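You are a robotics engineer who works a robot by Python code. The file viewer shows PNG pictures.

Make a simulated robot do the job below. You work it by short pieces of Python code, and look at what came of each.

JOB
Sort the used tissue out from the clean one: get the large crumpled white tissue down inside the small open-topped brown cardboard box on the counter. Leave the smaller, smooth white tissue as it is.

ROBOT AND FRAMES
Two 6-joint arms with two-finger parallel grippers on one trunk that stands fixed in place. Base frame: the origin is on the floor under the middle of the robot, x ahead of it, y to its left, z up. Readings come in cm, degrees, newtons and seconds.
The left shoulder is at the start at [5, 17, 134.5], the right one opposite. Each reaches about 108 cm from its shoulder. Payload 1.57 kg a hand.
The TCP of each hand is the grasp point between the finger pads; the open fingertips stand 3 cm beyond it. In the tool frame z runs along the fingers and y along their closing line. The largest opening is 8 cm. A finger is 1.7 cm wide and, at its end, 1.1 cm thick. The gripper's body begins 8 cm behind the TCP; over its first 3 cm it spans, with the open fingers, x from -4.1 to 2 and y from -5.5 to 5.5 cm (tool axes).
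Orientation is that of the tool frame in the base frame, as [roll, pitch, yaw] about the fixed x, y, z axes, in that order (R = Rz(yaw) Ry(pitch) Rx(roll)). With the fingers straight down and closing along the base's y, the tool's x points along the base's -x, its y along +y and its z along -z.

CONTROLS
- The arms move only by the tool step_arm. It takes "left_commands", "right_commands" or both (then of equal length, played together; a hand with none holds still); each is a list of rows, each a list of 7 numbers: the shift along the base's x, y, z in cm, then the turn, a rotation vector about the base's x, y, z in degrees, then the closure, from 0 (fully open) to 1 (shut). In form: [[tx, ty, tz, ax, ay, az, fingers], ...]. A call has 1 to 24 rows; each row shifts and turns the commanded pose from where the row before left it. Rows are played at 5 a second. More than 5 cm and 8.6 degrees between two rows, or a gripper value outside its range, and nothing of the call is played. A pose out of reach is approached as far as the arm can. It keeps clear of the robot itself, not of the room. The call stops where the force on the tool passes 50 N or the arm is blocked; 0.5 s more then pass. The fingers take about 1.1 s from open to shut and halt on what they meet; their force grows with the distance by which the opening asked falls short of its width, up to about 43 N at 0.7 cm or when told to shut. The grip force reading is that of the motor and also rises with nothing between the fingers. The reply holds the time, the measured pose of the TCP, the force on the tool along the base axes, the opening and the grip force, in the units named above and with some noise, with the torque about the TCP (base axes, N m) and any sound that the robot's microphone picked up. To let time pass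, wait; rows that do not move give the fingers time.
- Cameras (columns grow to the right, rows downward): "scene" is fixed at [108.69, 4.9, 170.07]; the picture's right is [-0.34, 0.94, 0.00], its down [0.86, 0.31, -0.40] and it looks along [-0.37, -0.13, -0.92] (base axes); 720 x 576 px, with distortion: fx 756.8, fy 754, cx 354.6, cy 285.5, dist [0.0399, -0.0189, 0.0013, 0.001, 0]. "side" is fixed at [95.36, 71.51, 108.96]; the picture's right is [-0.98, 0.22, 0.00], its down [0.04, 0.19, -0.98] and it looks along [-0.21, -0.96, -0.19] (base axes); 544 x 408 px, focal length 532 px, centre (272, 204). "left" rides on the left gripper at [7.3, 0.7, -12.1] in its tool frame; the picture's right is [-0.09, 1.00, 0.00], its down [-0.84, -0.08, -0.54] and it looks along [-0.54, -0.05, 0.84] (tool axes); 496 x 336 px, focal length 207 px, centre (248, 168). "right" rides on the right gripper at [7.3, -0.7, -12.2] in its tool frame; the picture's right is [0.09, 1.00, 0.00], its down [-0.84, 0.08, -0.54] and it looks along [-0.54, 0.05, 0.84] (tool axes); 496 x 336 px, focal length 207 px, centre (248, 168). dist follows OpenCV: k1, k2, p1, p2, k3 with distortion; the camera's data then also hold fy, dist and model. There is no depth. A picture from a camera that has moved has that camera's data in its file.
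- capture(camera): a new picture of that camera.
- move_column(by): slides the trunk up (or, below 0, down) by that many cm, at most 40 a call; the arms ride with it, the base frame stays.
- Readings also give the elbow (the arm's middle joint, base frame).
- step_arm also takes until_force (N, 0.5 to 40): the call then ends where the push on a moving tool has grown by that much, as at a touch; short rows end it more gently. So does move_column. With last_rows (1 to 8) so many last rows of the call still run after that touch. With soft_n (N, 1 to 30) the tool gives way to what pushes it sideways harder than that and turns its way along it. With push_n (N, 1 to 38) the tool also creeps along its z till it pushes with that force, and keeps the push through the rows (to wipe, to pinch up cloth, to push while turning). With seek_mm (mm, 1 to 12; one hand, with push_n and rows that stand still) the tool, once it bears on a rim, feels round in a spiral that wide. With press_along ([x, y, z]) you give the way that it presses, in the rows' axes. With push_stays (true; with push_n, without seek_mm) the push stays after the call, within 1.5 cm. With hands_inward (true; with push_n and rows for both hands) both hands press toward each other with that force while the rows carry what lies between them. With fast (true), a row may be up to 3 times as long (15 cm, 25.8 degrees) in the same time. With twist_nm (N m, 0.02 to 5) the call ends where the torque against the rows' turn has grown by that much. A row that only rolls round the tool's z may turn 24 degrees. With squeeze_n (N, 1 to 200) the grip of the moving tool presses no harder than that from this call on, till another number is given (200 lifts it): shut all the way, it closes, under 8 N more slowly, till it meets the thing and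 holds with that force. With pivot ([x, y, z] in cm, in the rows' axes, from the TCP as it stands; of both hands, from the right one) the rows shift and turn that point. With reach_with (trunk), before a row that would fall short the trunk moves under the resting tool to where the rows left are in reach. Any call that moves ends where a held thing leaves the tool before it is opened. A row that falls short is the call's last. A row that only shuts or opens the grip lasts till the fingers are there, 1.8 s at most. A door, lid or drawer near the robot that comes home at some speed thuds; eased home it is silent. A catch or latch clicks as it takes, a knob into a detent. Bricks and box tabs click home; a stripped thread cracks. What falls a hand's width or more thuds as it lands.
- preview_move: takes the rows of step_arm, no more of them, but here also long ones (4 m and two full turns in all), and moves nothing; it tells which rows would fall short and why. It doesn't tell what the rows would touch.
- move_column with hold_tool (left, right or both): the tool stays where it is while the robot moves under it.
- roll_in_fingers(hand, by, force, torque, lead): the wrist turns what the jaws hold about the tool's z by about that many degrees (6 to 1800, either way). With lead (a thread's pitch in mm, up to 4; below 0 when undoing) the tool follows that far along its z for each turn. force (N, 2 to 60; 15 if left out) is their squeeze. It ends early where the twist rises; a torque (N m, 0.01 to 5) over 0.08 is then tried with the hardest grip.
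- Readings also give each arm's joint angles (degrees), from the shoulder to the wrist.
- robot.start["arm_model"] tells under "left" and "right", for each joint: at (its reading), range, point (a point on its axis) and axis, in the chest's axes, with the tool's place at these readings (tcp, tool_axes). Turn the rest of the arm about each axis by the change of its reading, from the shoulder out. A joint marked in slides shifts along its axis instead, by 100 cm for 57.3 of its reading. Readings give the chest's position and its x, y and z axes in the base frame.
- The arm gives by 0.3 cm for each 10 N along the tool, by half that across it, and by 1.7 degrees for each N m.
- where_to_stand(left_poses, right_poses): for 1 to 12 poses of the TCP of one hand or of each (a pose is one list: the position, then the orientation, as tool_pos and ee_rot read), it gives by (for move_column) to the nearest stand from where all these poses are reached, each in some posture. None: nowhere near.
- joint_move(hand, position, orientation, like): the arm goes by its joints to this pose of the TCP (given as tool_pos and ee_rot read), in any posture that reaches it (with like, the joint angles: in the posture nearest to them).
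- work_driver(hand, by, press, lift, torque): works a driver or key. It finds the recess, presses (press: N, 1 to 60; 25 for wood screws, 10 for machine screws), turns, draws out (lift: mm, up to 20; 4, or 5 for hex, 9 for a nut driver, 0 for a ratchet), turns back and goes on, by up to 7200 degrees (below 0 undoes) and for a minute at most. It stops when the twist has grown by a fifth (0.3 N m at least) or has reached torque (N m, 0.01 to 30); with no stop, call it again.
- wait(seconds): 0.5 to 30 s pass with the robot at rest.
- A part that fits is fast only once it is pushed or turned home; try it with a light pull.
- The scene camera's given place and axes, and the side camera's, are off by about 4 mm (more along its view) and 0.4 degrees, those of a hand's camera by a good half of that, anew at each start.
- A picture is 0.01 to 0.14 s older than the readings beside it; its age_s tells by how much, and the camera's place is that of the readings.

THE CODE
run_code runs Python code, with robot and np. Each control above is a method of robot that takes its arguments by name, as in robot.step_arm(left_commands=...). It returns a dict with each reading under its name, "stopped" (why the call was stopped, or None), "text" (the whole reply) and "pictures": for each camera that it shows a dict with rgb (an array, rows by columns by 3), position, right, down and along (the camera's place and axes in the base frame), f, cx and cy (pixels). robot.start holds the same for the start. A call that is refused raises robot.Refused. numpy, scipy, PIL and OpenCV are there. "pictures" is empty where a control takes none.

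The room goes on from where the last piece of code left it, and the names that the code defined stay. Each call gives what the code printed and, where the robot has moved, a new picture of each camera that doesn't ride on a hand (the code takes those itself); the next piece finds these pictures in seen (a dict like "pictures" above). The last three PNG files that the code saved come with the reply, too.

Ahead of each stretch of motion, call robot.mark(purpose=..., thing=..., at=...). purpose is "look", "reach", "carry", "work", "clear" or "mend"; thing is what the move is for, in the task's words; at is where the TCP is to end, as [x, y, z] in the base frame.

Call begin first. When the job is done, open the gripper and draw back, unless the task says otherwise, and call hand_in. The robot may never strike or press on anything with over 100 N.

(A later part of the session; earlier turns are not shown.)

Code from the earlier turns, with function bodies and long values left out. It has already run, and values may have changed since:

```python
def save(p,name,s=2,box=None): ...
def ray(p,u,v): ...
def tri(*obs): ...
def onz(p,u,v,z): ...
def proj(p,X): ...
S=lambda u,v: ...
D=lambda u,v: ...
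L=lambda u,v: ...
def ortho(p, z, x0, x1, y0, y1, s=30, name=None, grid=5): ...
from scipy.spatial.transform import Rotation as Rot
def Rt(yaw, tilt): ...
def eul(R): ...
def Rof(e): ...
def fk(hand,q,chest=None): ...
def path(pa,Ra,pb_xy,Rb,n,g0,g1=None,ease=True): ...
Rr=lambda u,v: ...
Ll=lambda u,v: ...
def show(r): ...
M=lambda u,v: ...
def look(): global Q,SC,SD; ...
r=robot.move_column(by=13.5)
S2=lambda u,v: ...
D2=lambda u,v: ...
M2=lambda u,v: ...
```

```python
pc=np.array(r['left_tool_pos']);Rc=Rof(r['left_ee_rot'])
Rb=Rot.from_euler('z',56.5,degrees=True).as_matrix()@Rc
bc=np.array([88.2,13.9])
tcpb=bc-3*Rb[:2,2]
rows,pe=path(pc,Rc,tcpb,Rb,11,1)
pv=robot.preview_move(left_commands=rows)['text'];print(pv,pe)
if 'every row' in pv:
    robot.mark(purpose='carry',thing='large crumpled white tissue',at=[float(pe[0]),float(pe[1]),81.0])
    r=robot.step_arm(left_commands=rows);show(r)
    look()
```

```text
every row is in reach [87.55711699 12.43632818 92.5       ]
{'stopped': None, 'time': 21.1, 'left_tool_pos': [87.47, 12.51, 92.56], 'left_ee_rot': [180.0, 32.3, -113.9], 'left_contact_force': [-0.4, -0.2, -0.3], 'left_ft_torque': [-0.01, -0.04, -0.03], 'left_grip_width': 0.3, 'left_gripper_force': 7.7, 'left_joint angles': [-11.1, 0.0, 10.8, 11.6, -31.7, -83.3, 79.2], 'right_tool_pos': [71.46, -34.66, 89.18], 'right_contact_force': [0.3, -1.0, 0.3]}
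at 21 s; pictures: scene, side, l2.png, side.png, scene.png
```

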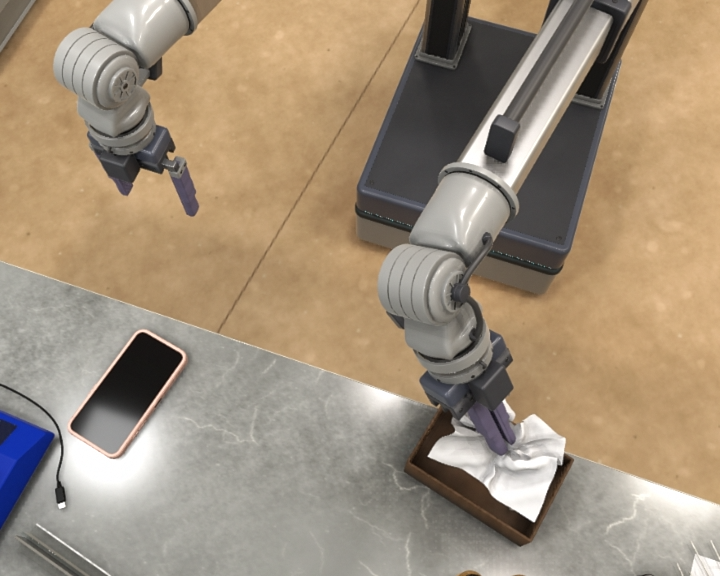

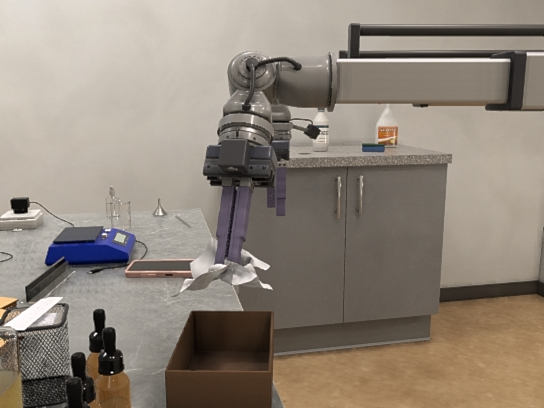

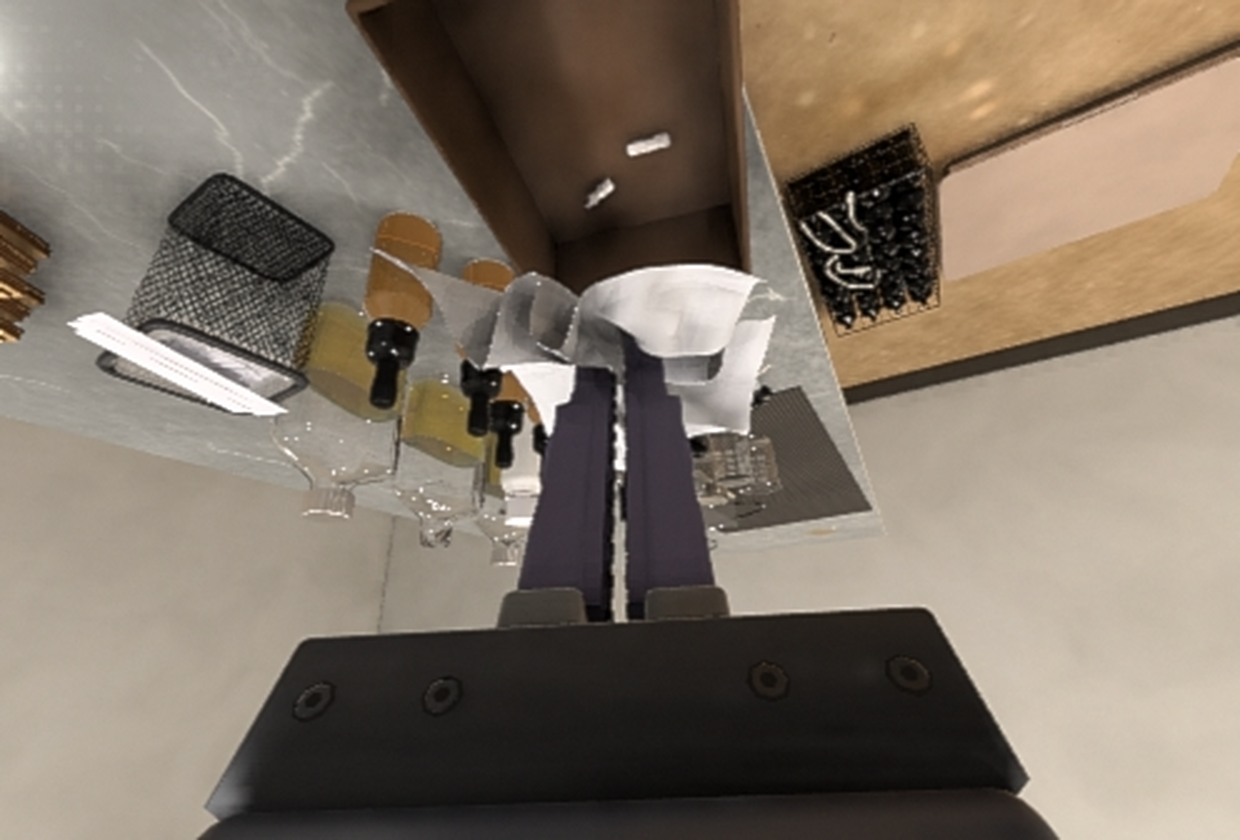

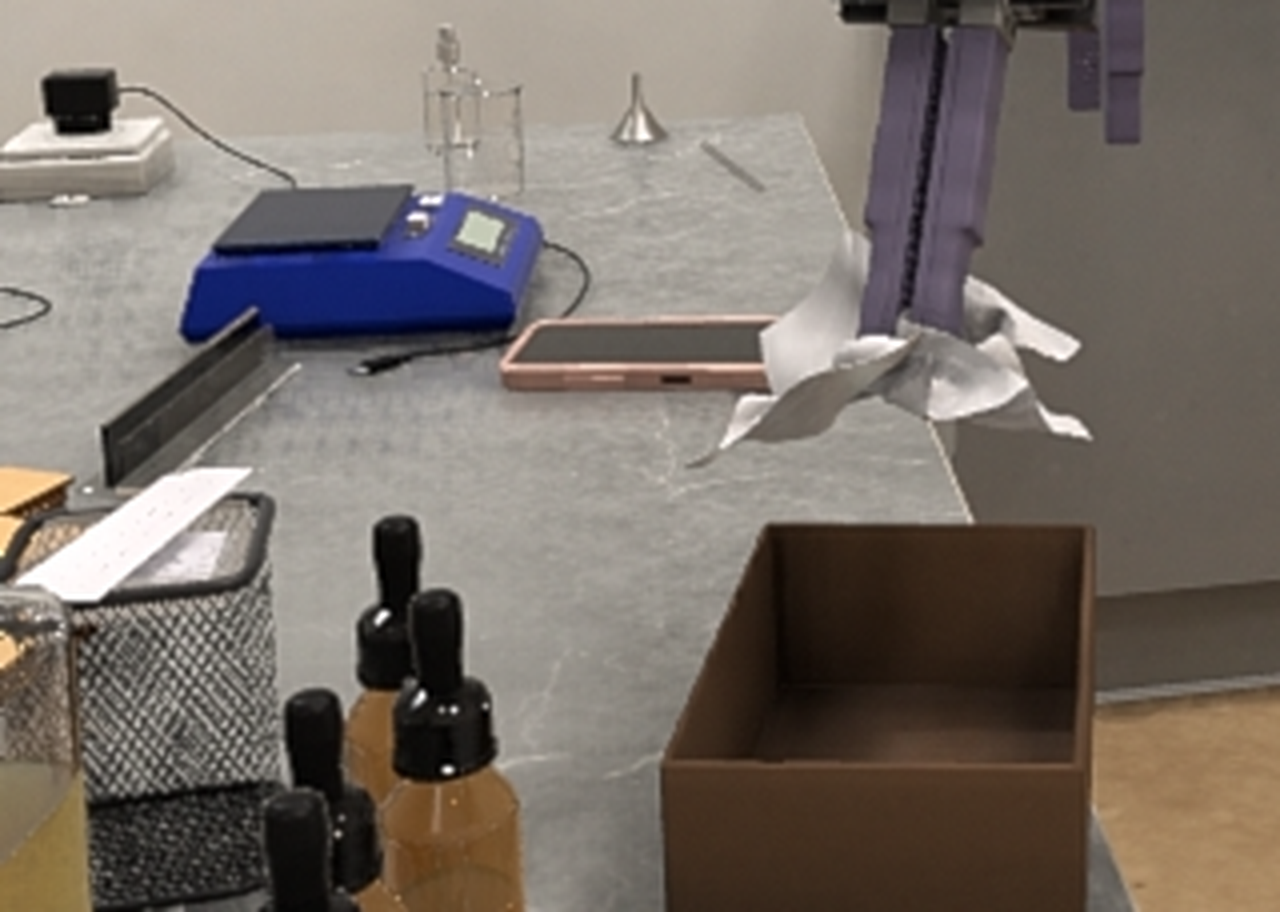

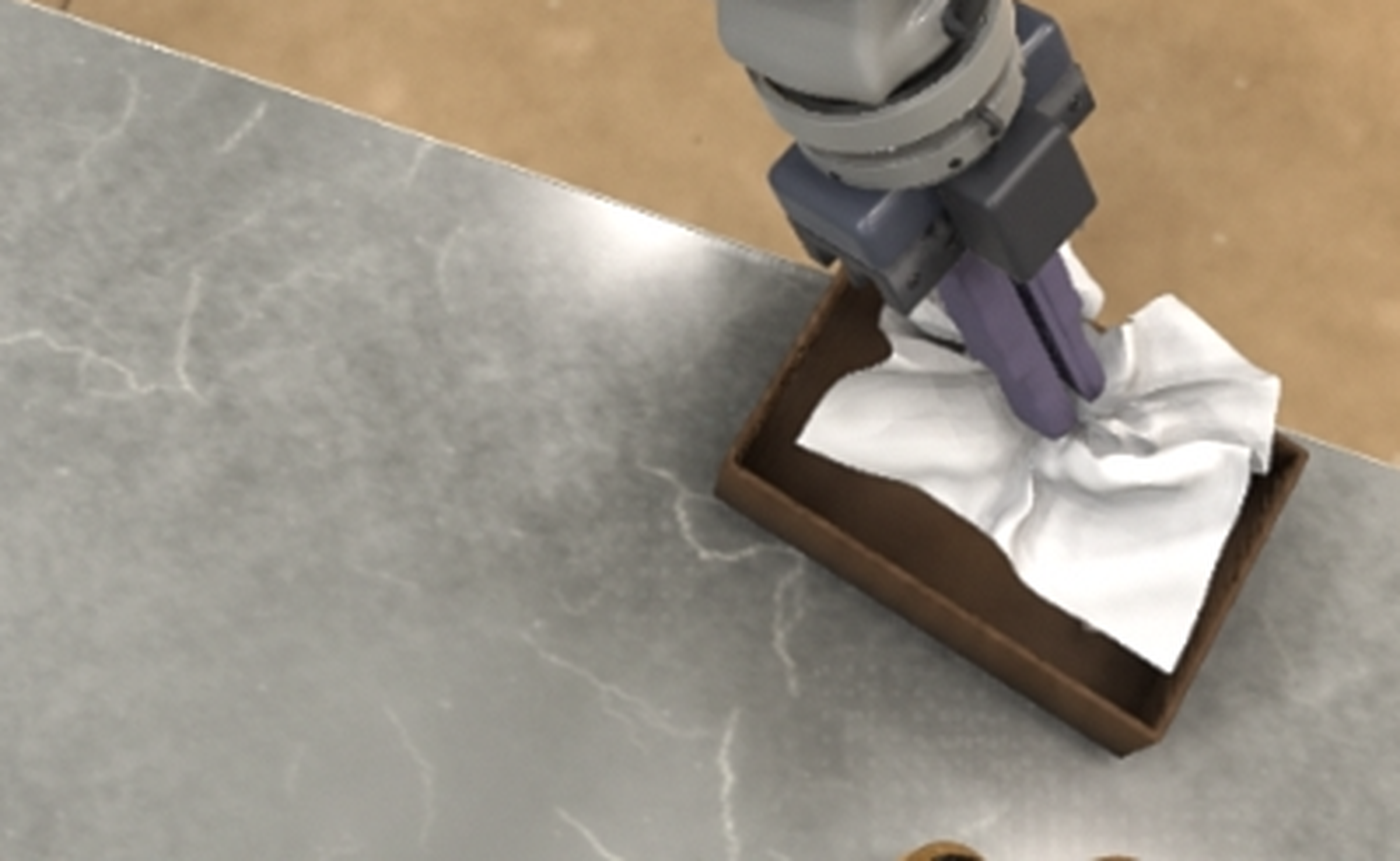

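```python
robot.mark(purpose='carry',thing='large crumpled white tissue',at=[87.5,12.5,80.3])
r=robot.move_column(by=-12.2,until_force=3);show(r)
look()
```

```text
{'stopped': None, 'time': 29.4, 'left_tool_pos': [87.57, 12.4, 80.38], 'left_ee_rot': [179.9, 32.4, -113.9], 'left_contact_force': [0.9, 0.2, 0.1], 'left_ft_torque': [-0.03, 0.0, 0.0], 'left_grip_width': 0.3, 'left_gripper_force': 7.5, 'left_joint angles': [-11.2, 0.0, 10.9, 11.6, -31.8, -83.3, 79.2], 'right_tool_pos': [71.49, -34.57, 77.0], 'right_contact_force': [-0.8, -0.1, 0.8]}
at 30 s; pictures: scene, side, l2.png, side.png, scene.png
```

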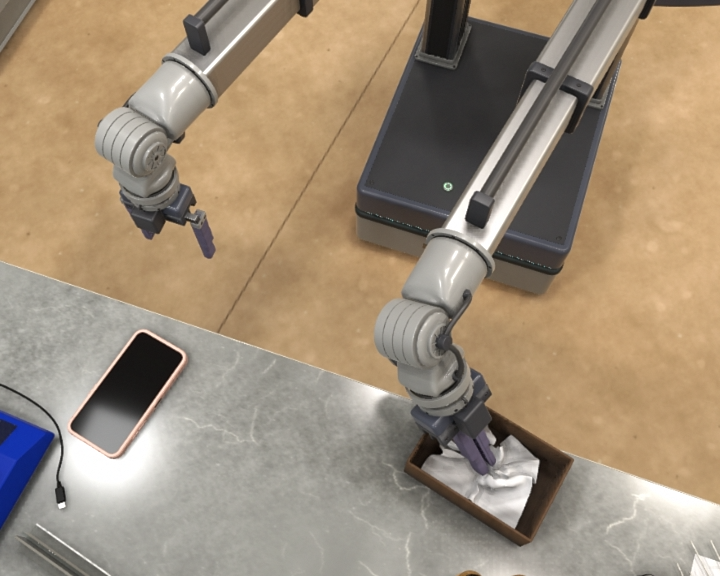

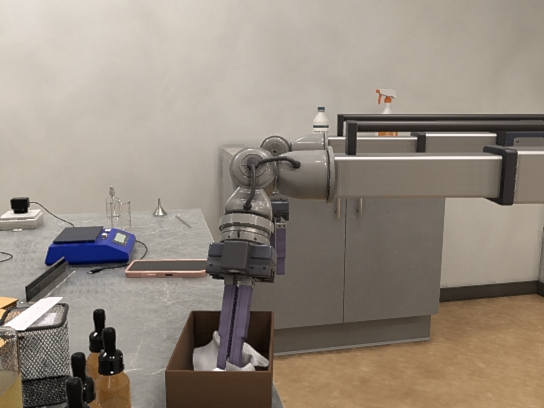

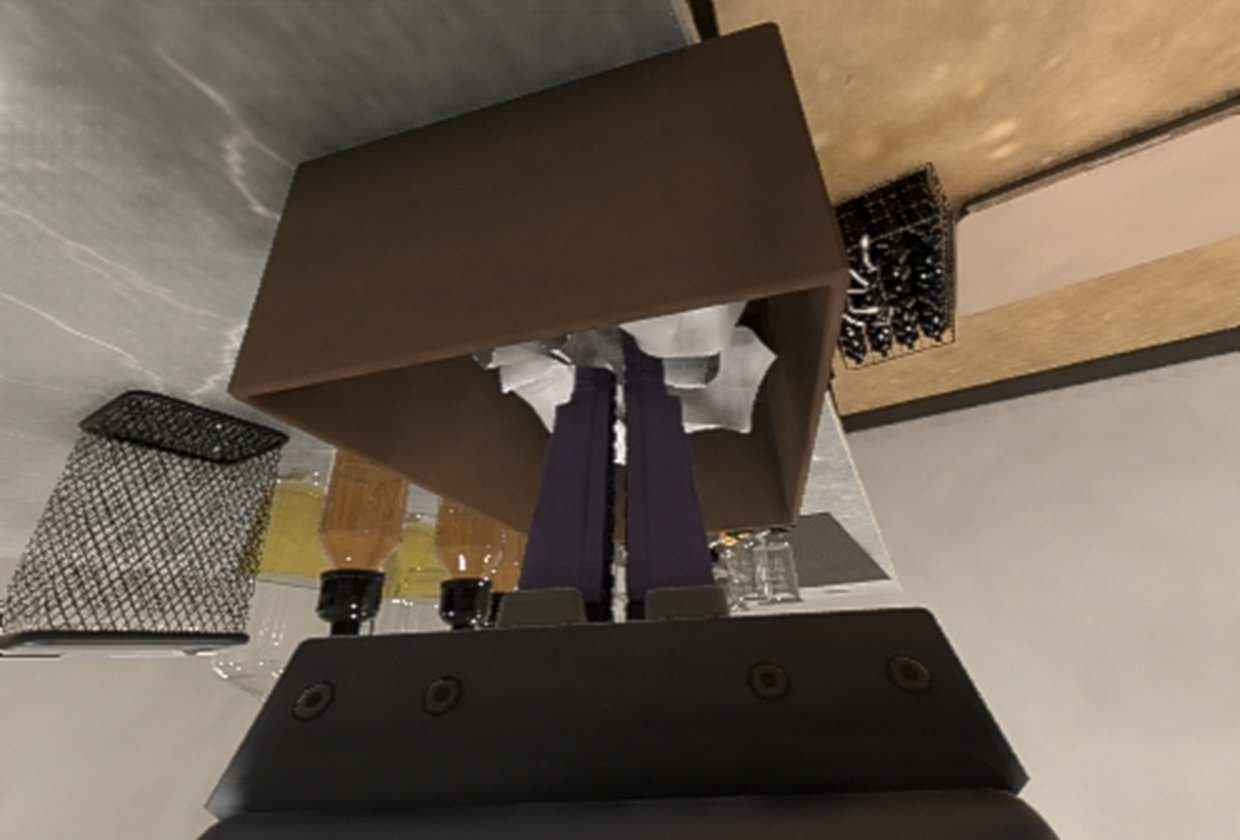

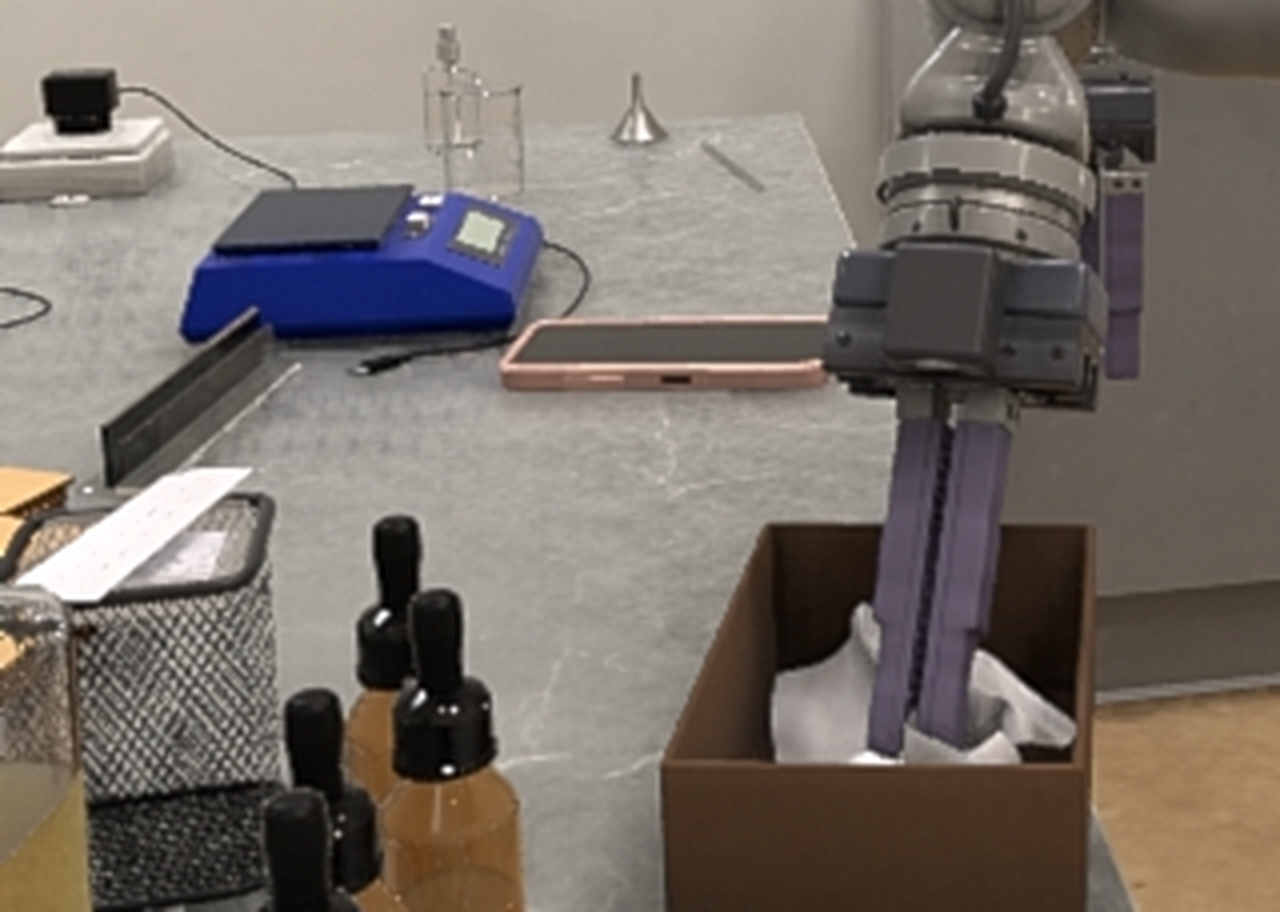

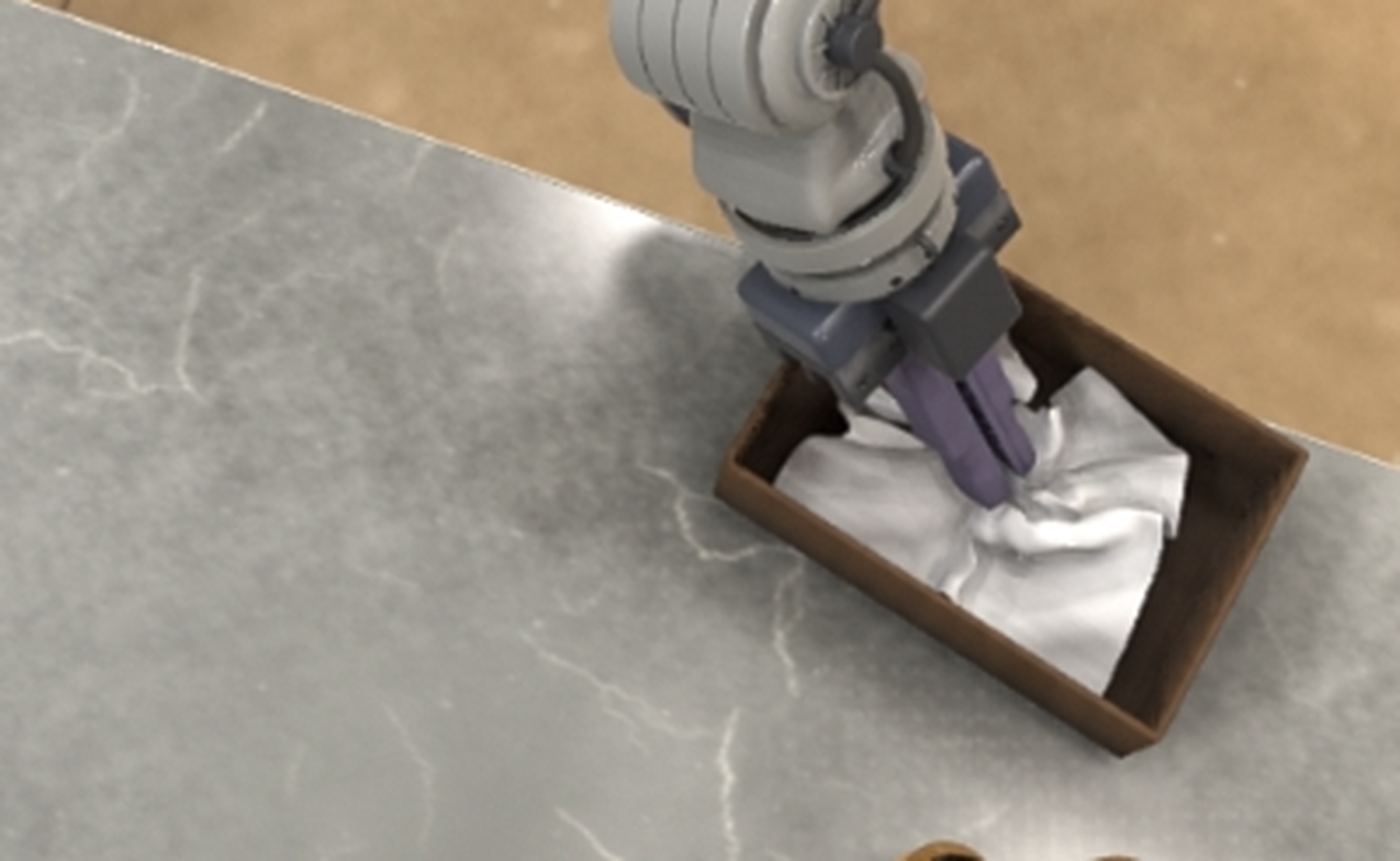

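```python
robot.mark(purpose='clear',thing='large crumpled white tissue',at=[87.5,12.4,80.4])
r=robot.step_arm(left_commands=[[0,0,0,0,0,0,0.57]]);show(r)
look()
```

```text
{'stopped': None, 'time': 31.2, 'left_tool_pos': [87.36, 12.48, 80.45], 'left_ee_rot': [179.8, 32.5, -113.9], 'left_contact_force': [-0.2, -0.5, -0.4], 'left_ft_torque': [0.0, 0.0, 0.03], 'left_grip_width': 3.45, 'left_gripper_force': 0.0, 'left_joint angles': [-11.2, 0.0, 10.8, 11.5, -31.8, -83.3, 79.2], 'right_tool_pos': [71.49, -34.57, 77.01], 'right_contact_force': [0.4, -0.5, 0.5]}
at 31 s; pictures: scene, side, l2.png, side.png, scene.png
```

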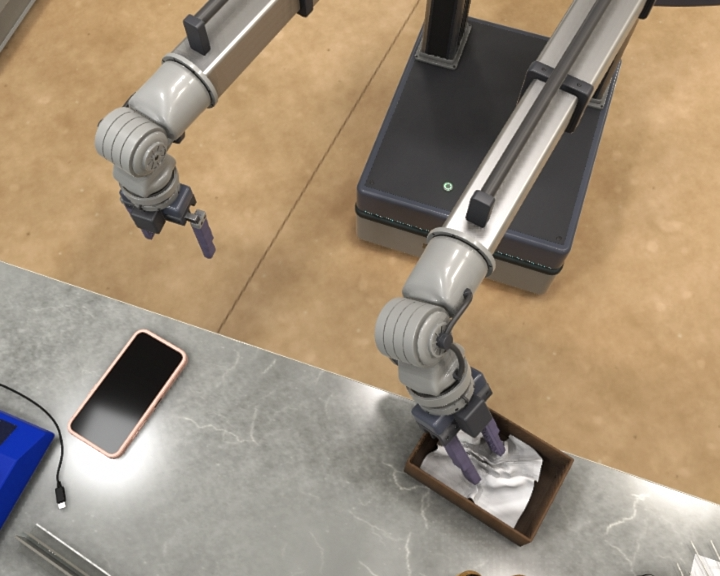

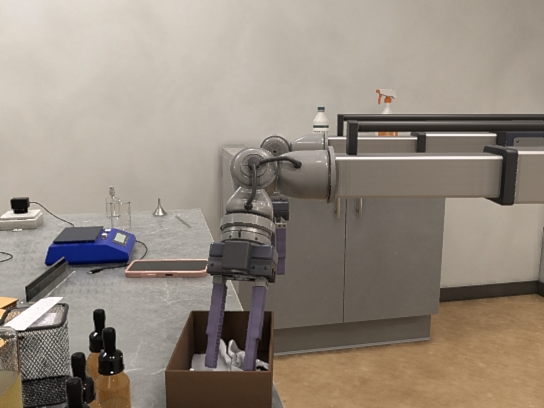

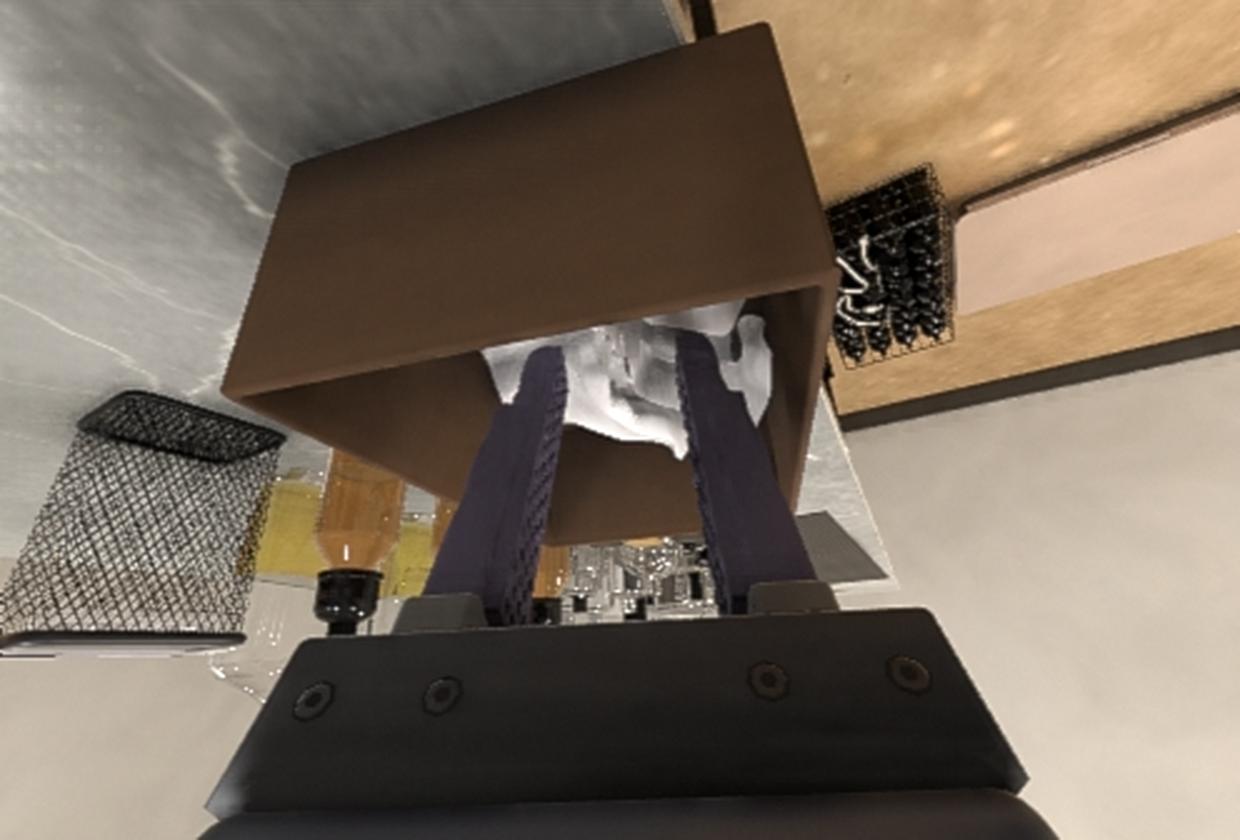

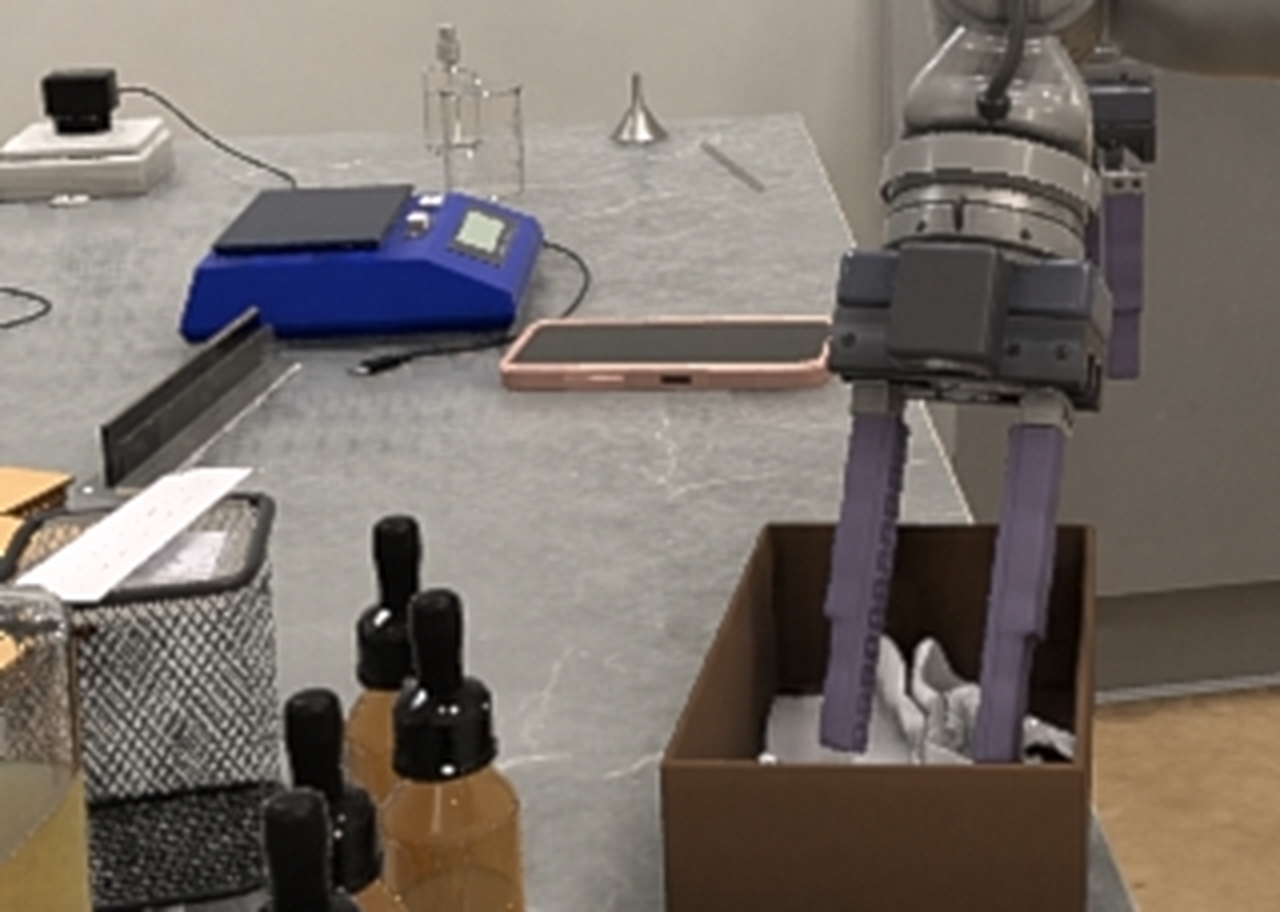

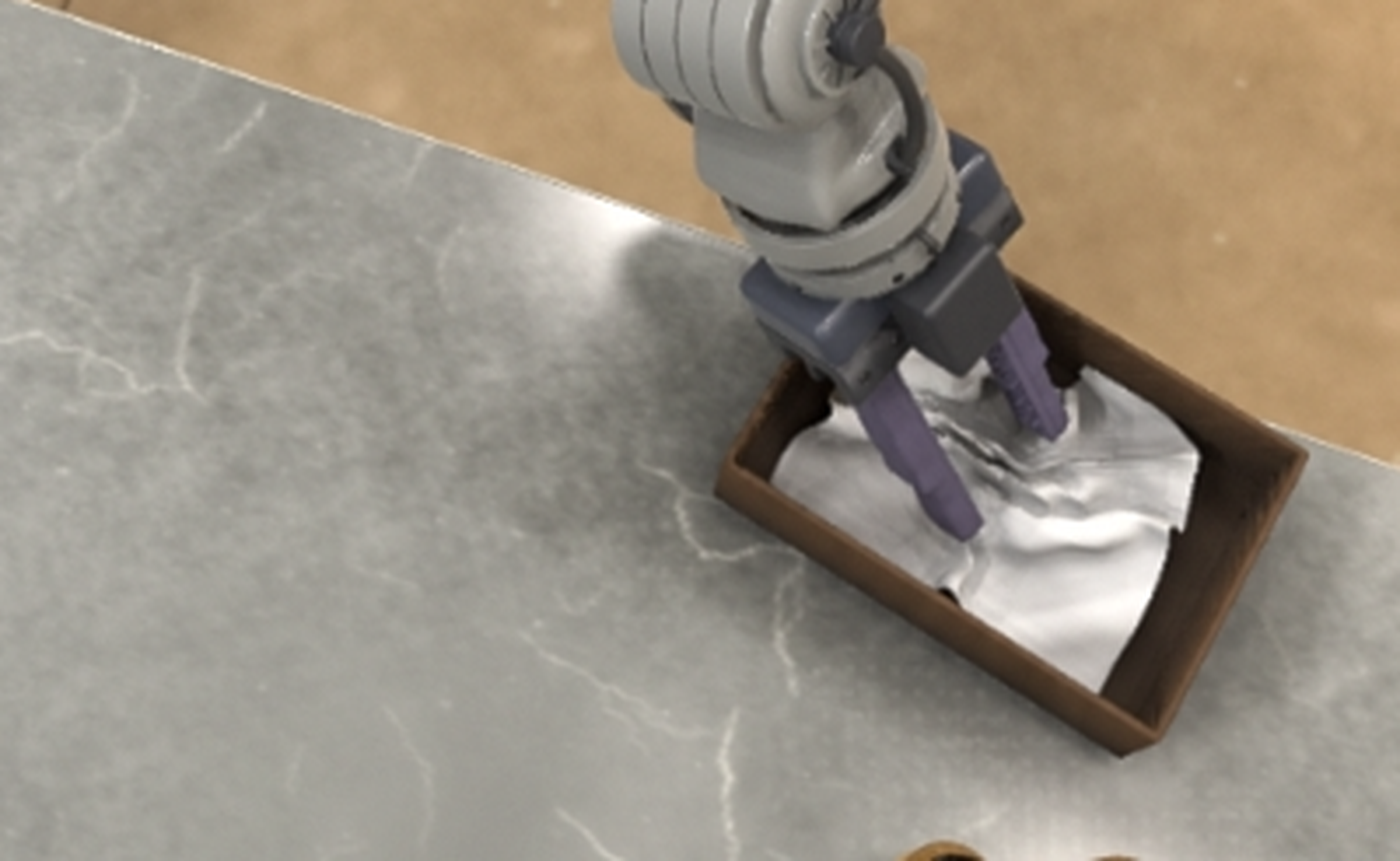

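```python
robot.mark(purpose='clear',thing='large crumpled white tissue',at=[87.4,12.5,100.4])
r=robot.move_column(by=20);show(r)
look()
```

```text
{'stopped': None, 'time': 34.0, 'left_tool_pos': [87.28, 12.41, 100.49], 'left_ee_rot': [179.8, 32.5, -114.0], 'left_contact_force': [1.0, 0.5, 0.4], 'left_ft_torque': [-0.02, -0.03, -0.01], 'left_grip_width': 3.45, 'left_gripper_force': 0.1, 'left_joint angles': [-11.2, 0.0, 10.8, 11.5, -31.8, -83.3, 79.2], 'right_tool_pos': [71.55, -34.68, 96.91], 'right_contact_force': [0.0, -0.3, -0.2]}
at 34 s; pictures: scene, side, l2.png, side.png, scene.png
```

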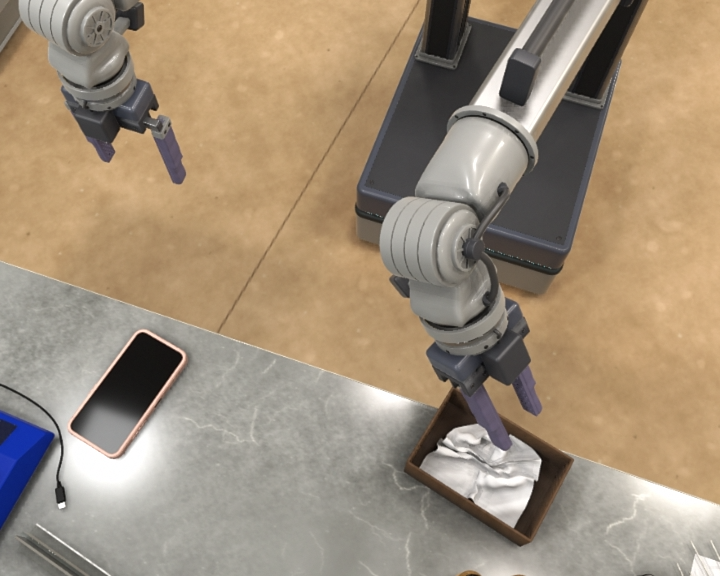

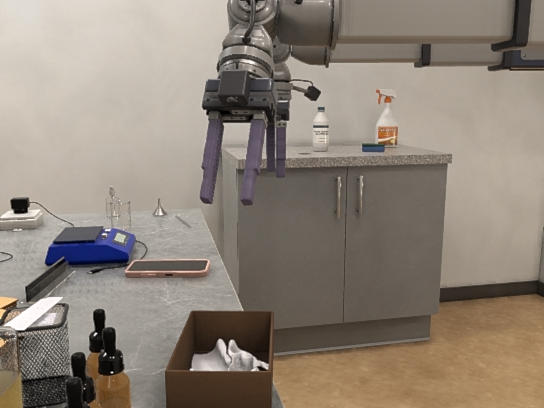

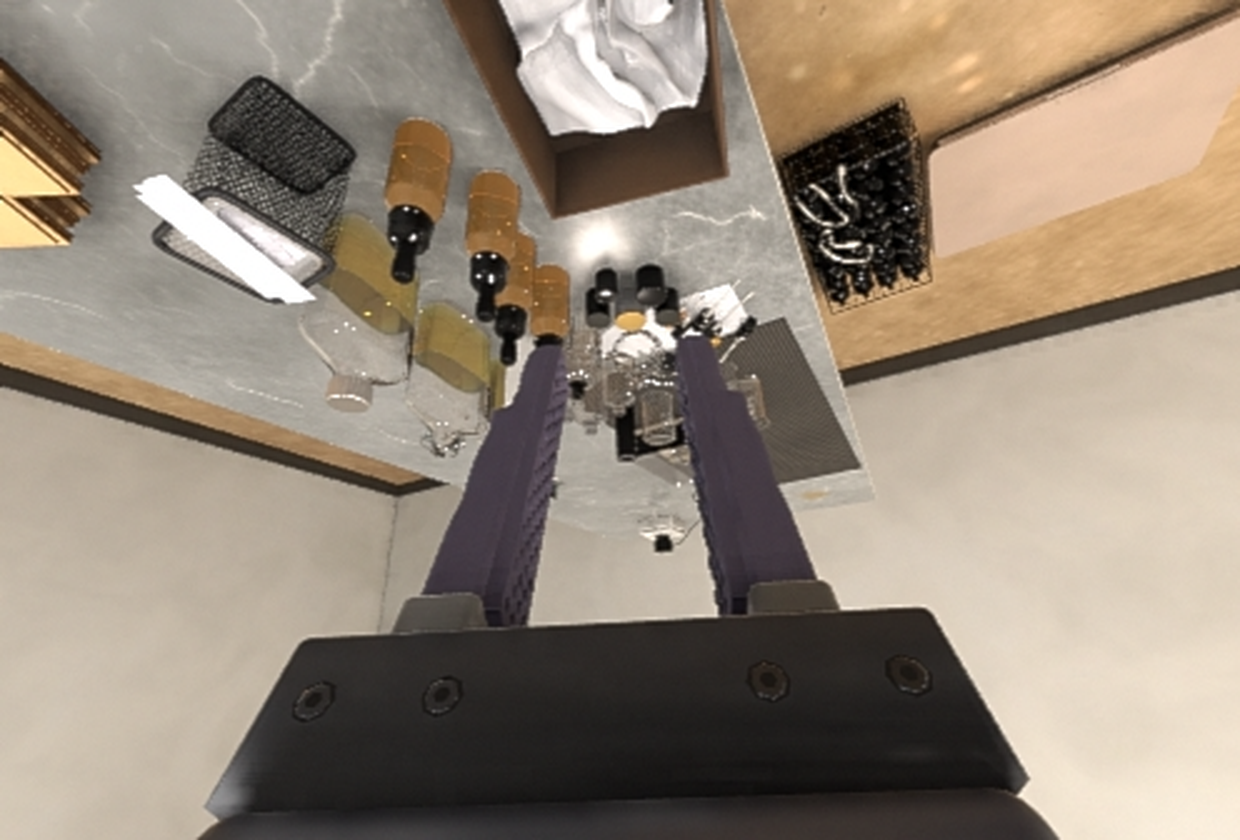

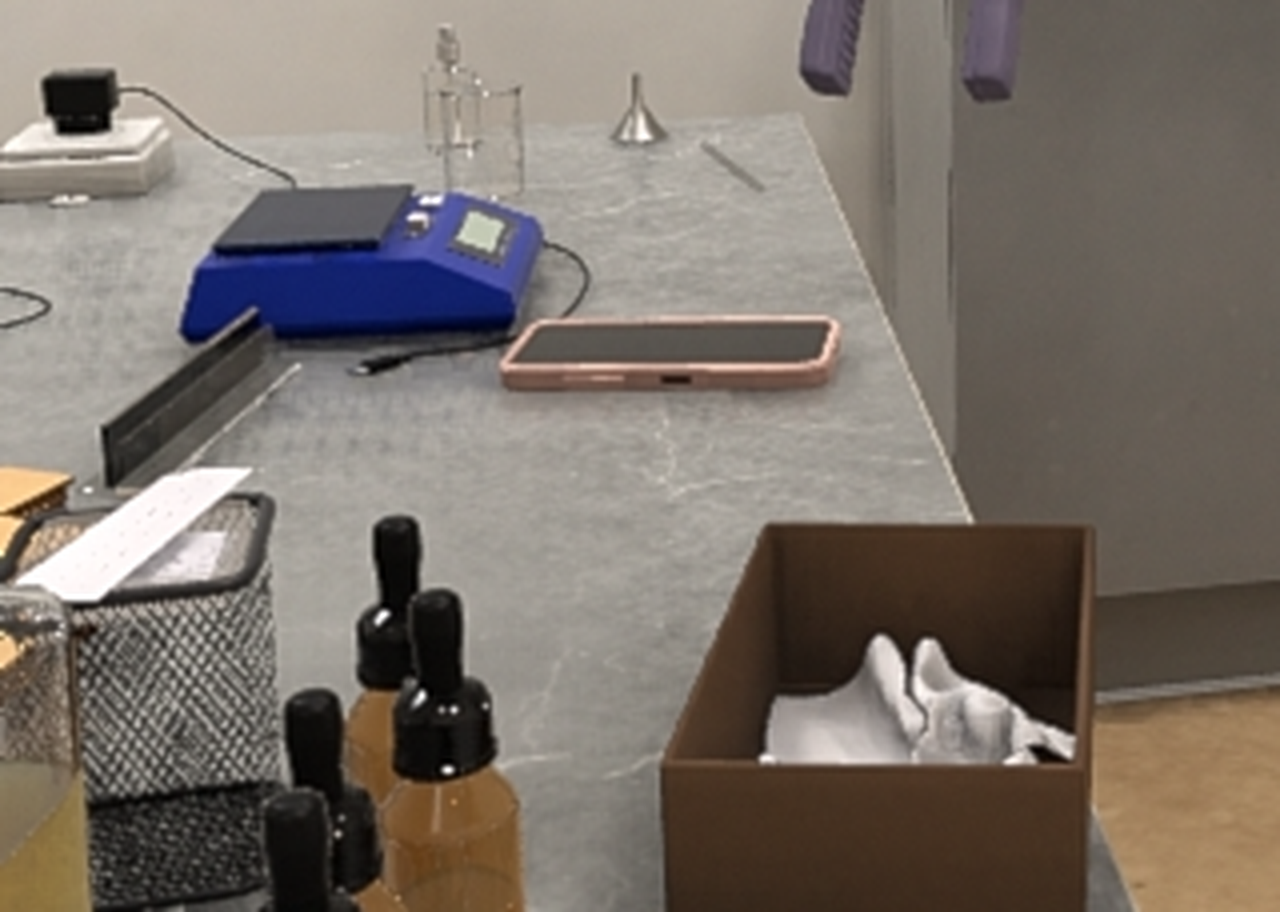

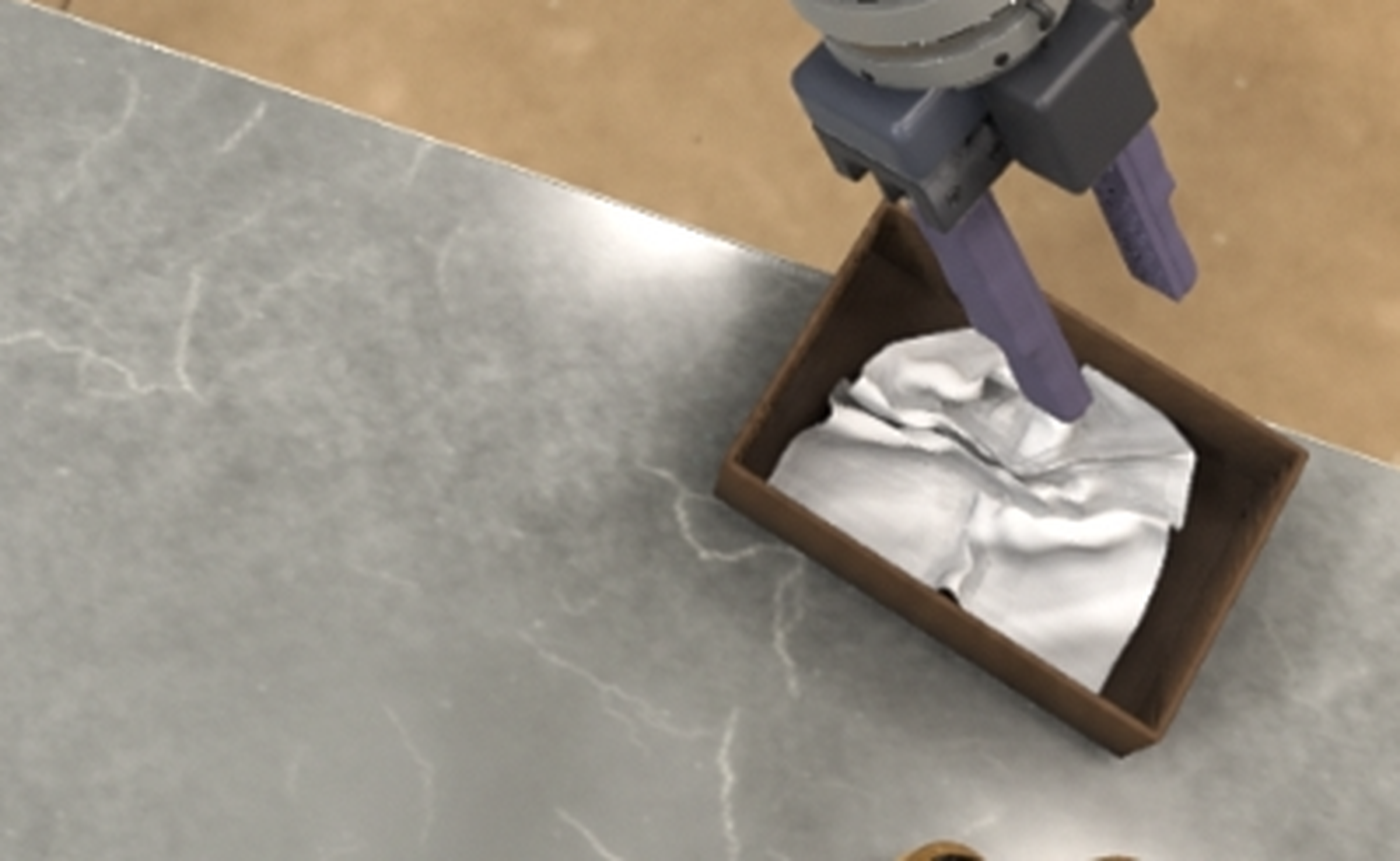

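```python
pc=np.array(r['left_tool_pos']);Rc=Rof(r['left_ee_rot'])
rows,pe=path(pc,Rc,pc[:2]+[-11,0],Rc,5,0.57,0.0)
for x in rows: x[6]=max(0.0,x[6])
robot.mark(purpose='clear',thing='large crumpled white tissue',at=[float(v) for v in pe])
r=robot.step_arm(left_commands=rows);show(r)
look()
print('highest fold',tri(S2(838,385),D2(880,634)))
```

```text
{'stopped': None, 'time': 35.6, 'left_tool_pos': [76.23, 12.39, 100.42], 'left_ee_rot': [179.8, 32.7, -114.0], 'left_contact_force': [0.2, 0.1, -0.1], 'left_ft_torque': [0.01, 0.0, -0.03], 'left_grip_width': 7.96, 'left_gripper_force': 0.1, 'left_joint angles': [-13.1, 0.0, 7.7, 8.4, -32.1, -84.3, 80.8], 'right_tool_pos': [71.53, -34.67, 96.93], 'right_contact_force': [-0.3, -0.3, 0.3]}
highest fold (array([87.68,  8.  , 79.15]), [0.47, 0.47])
at 36 s; pictures: scene, side, l2.png, side.png, scene.png
```

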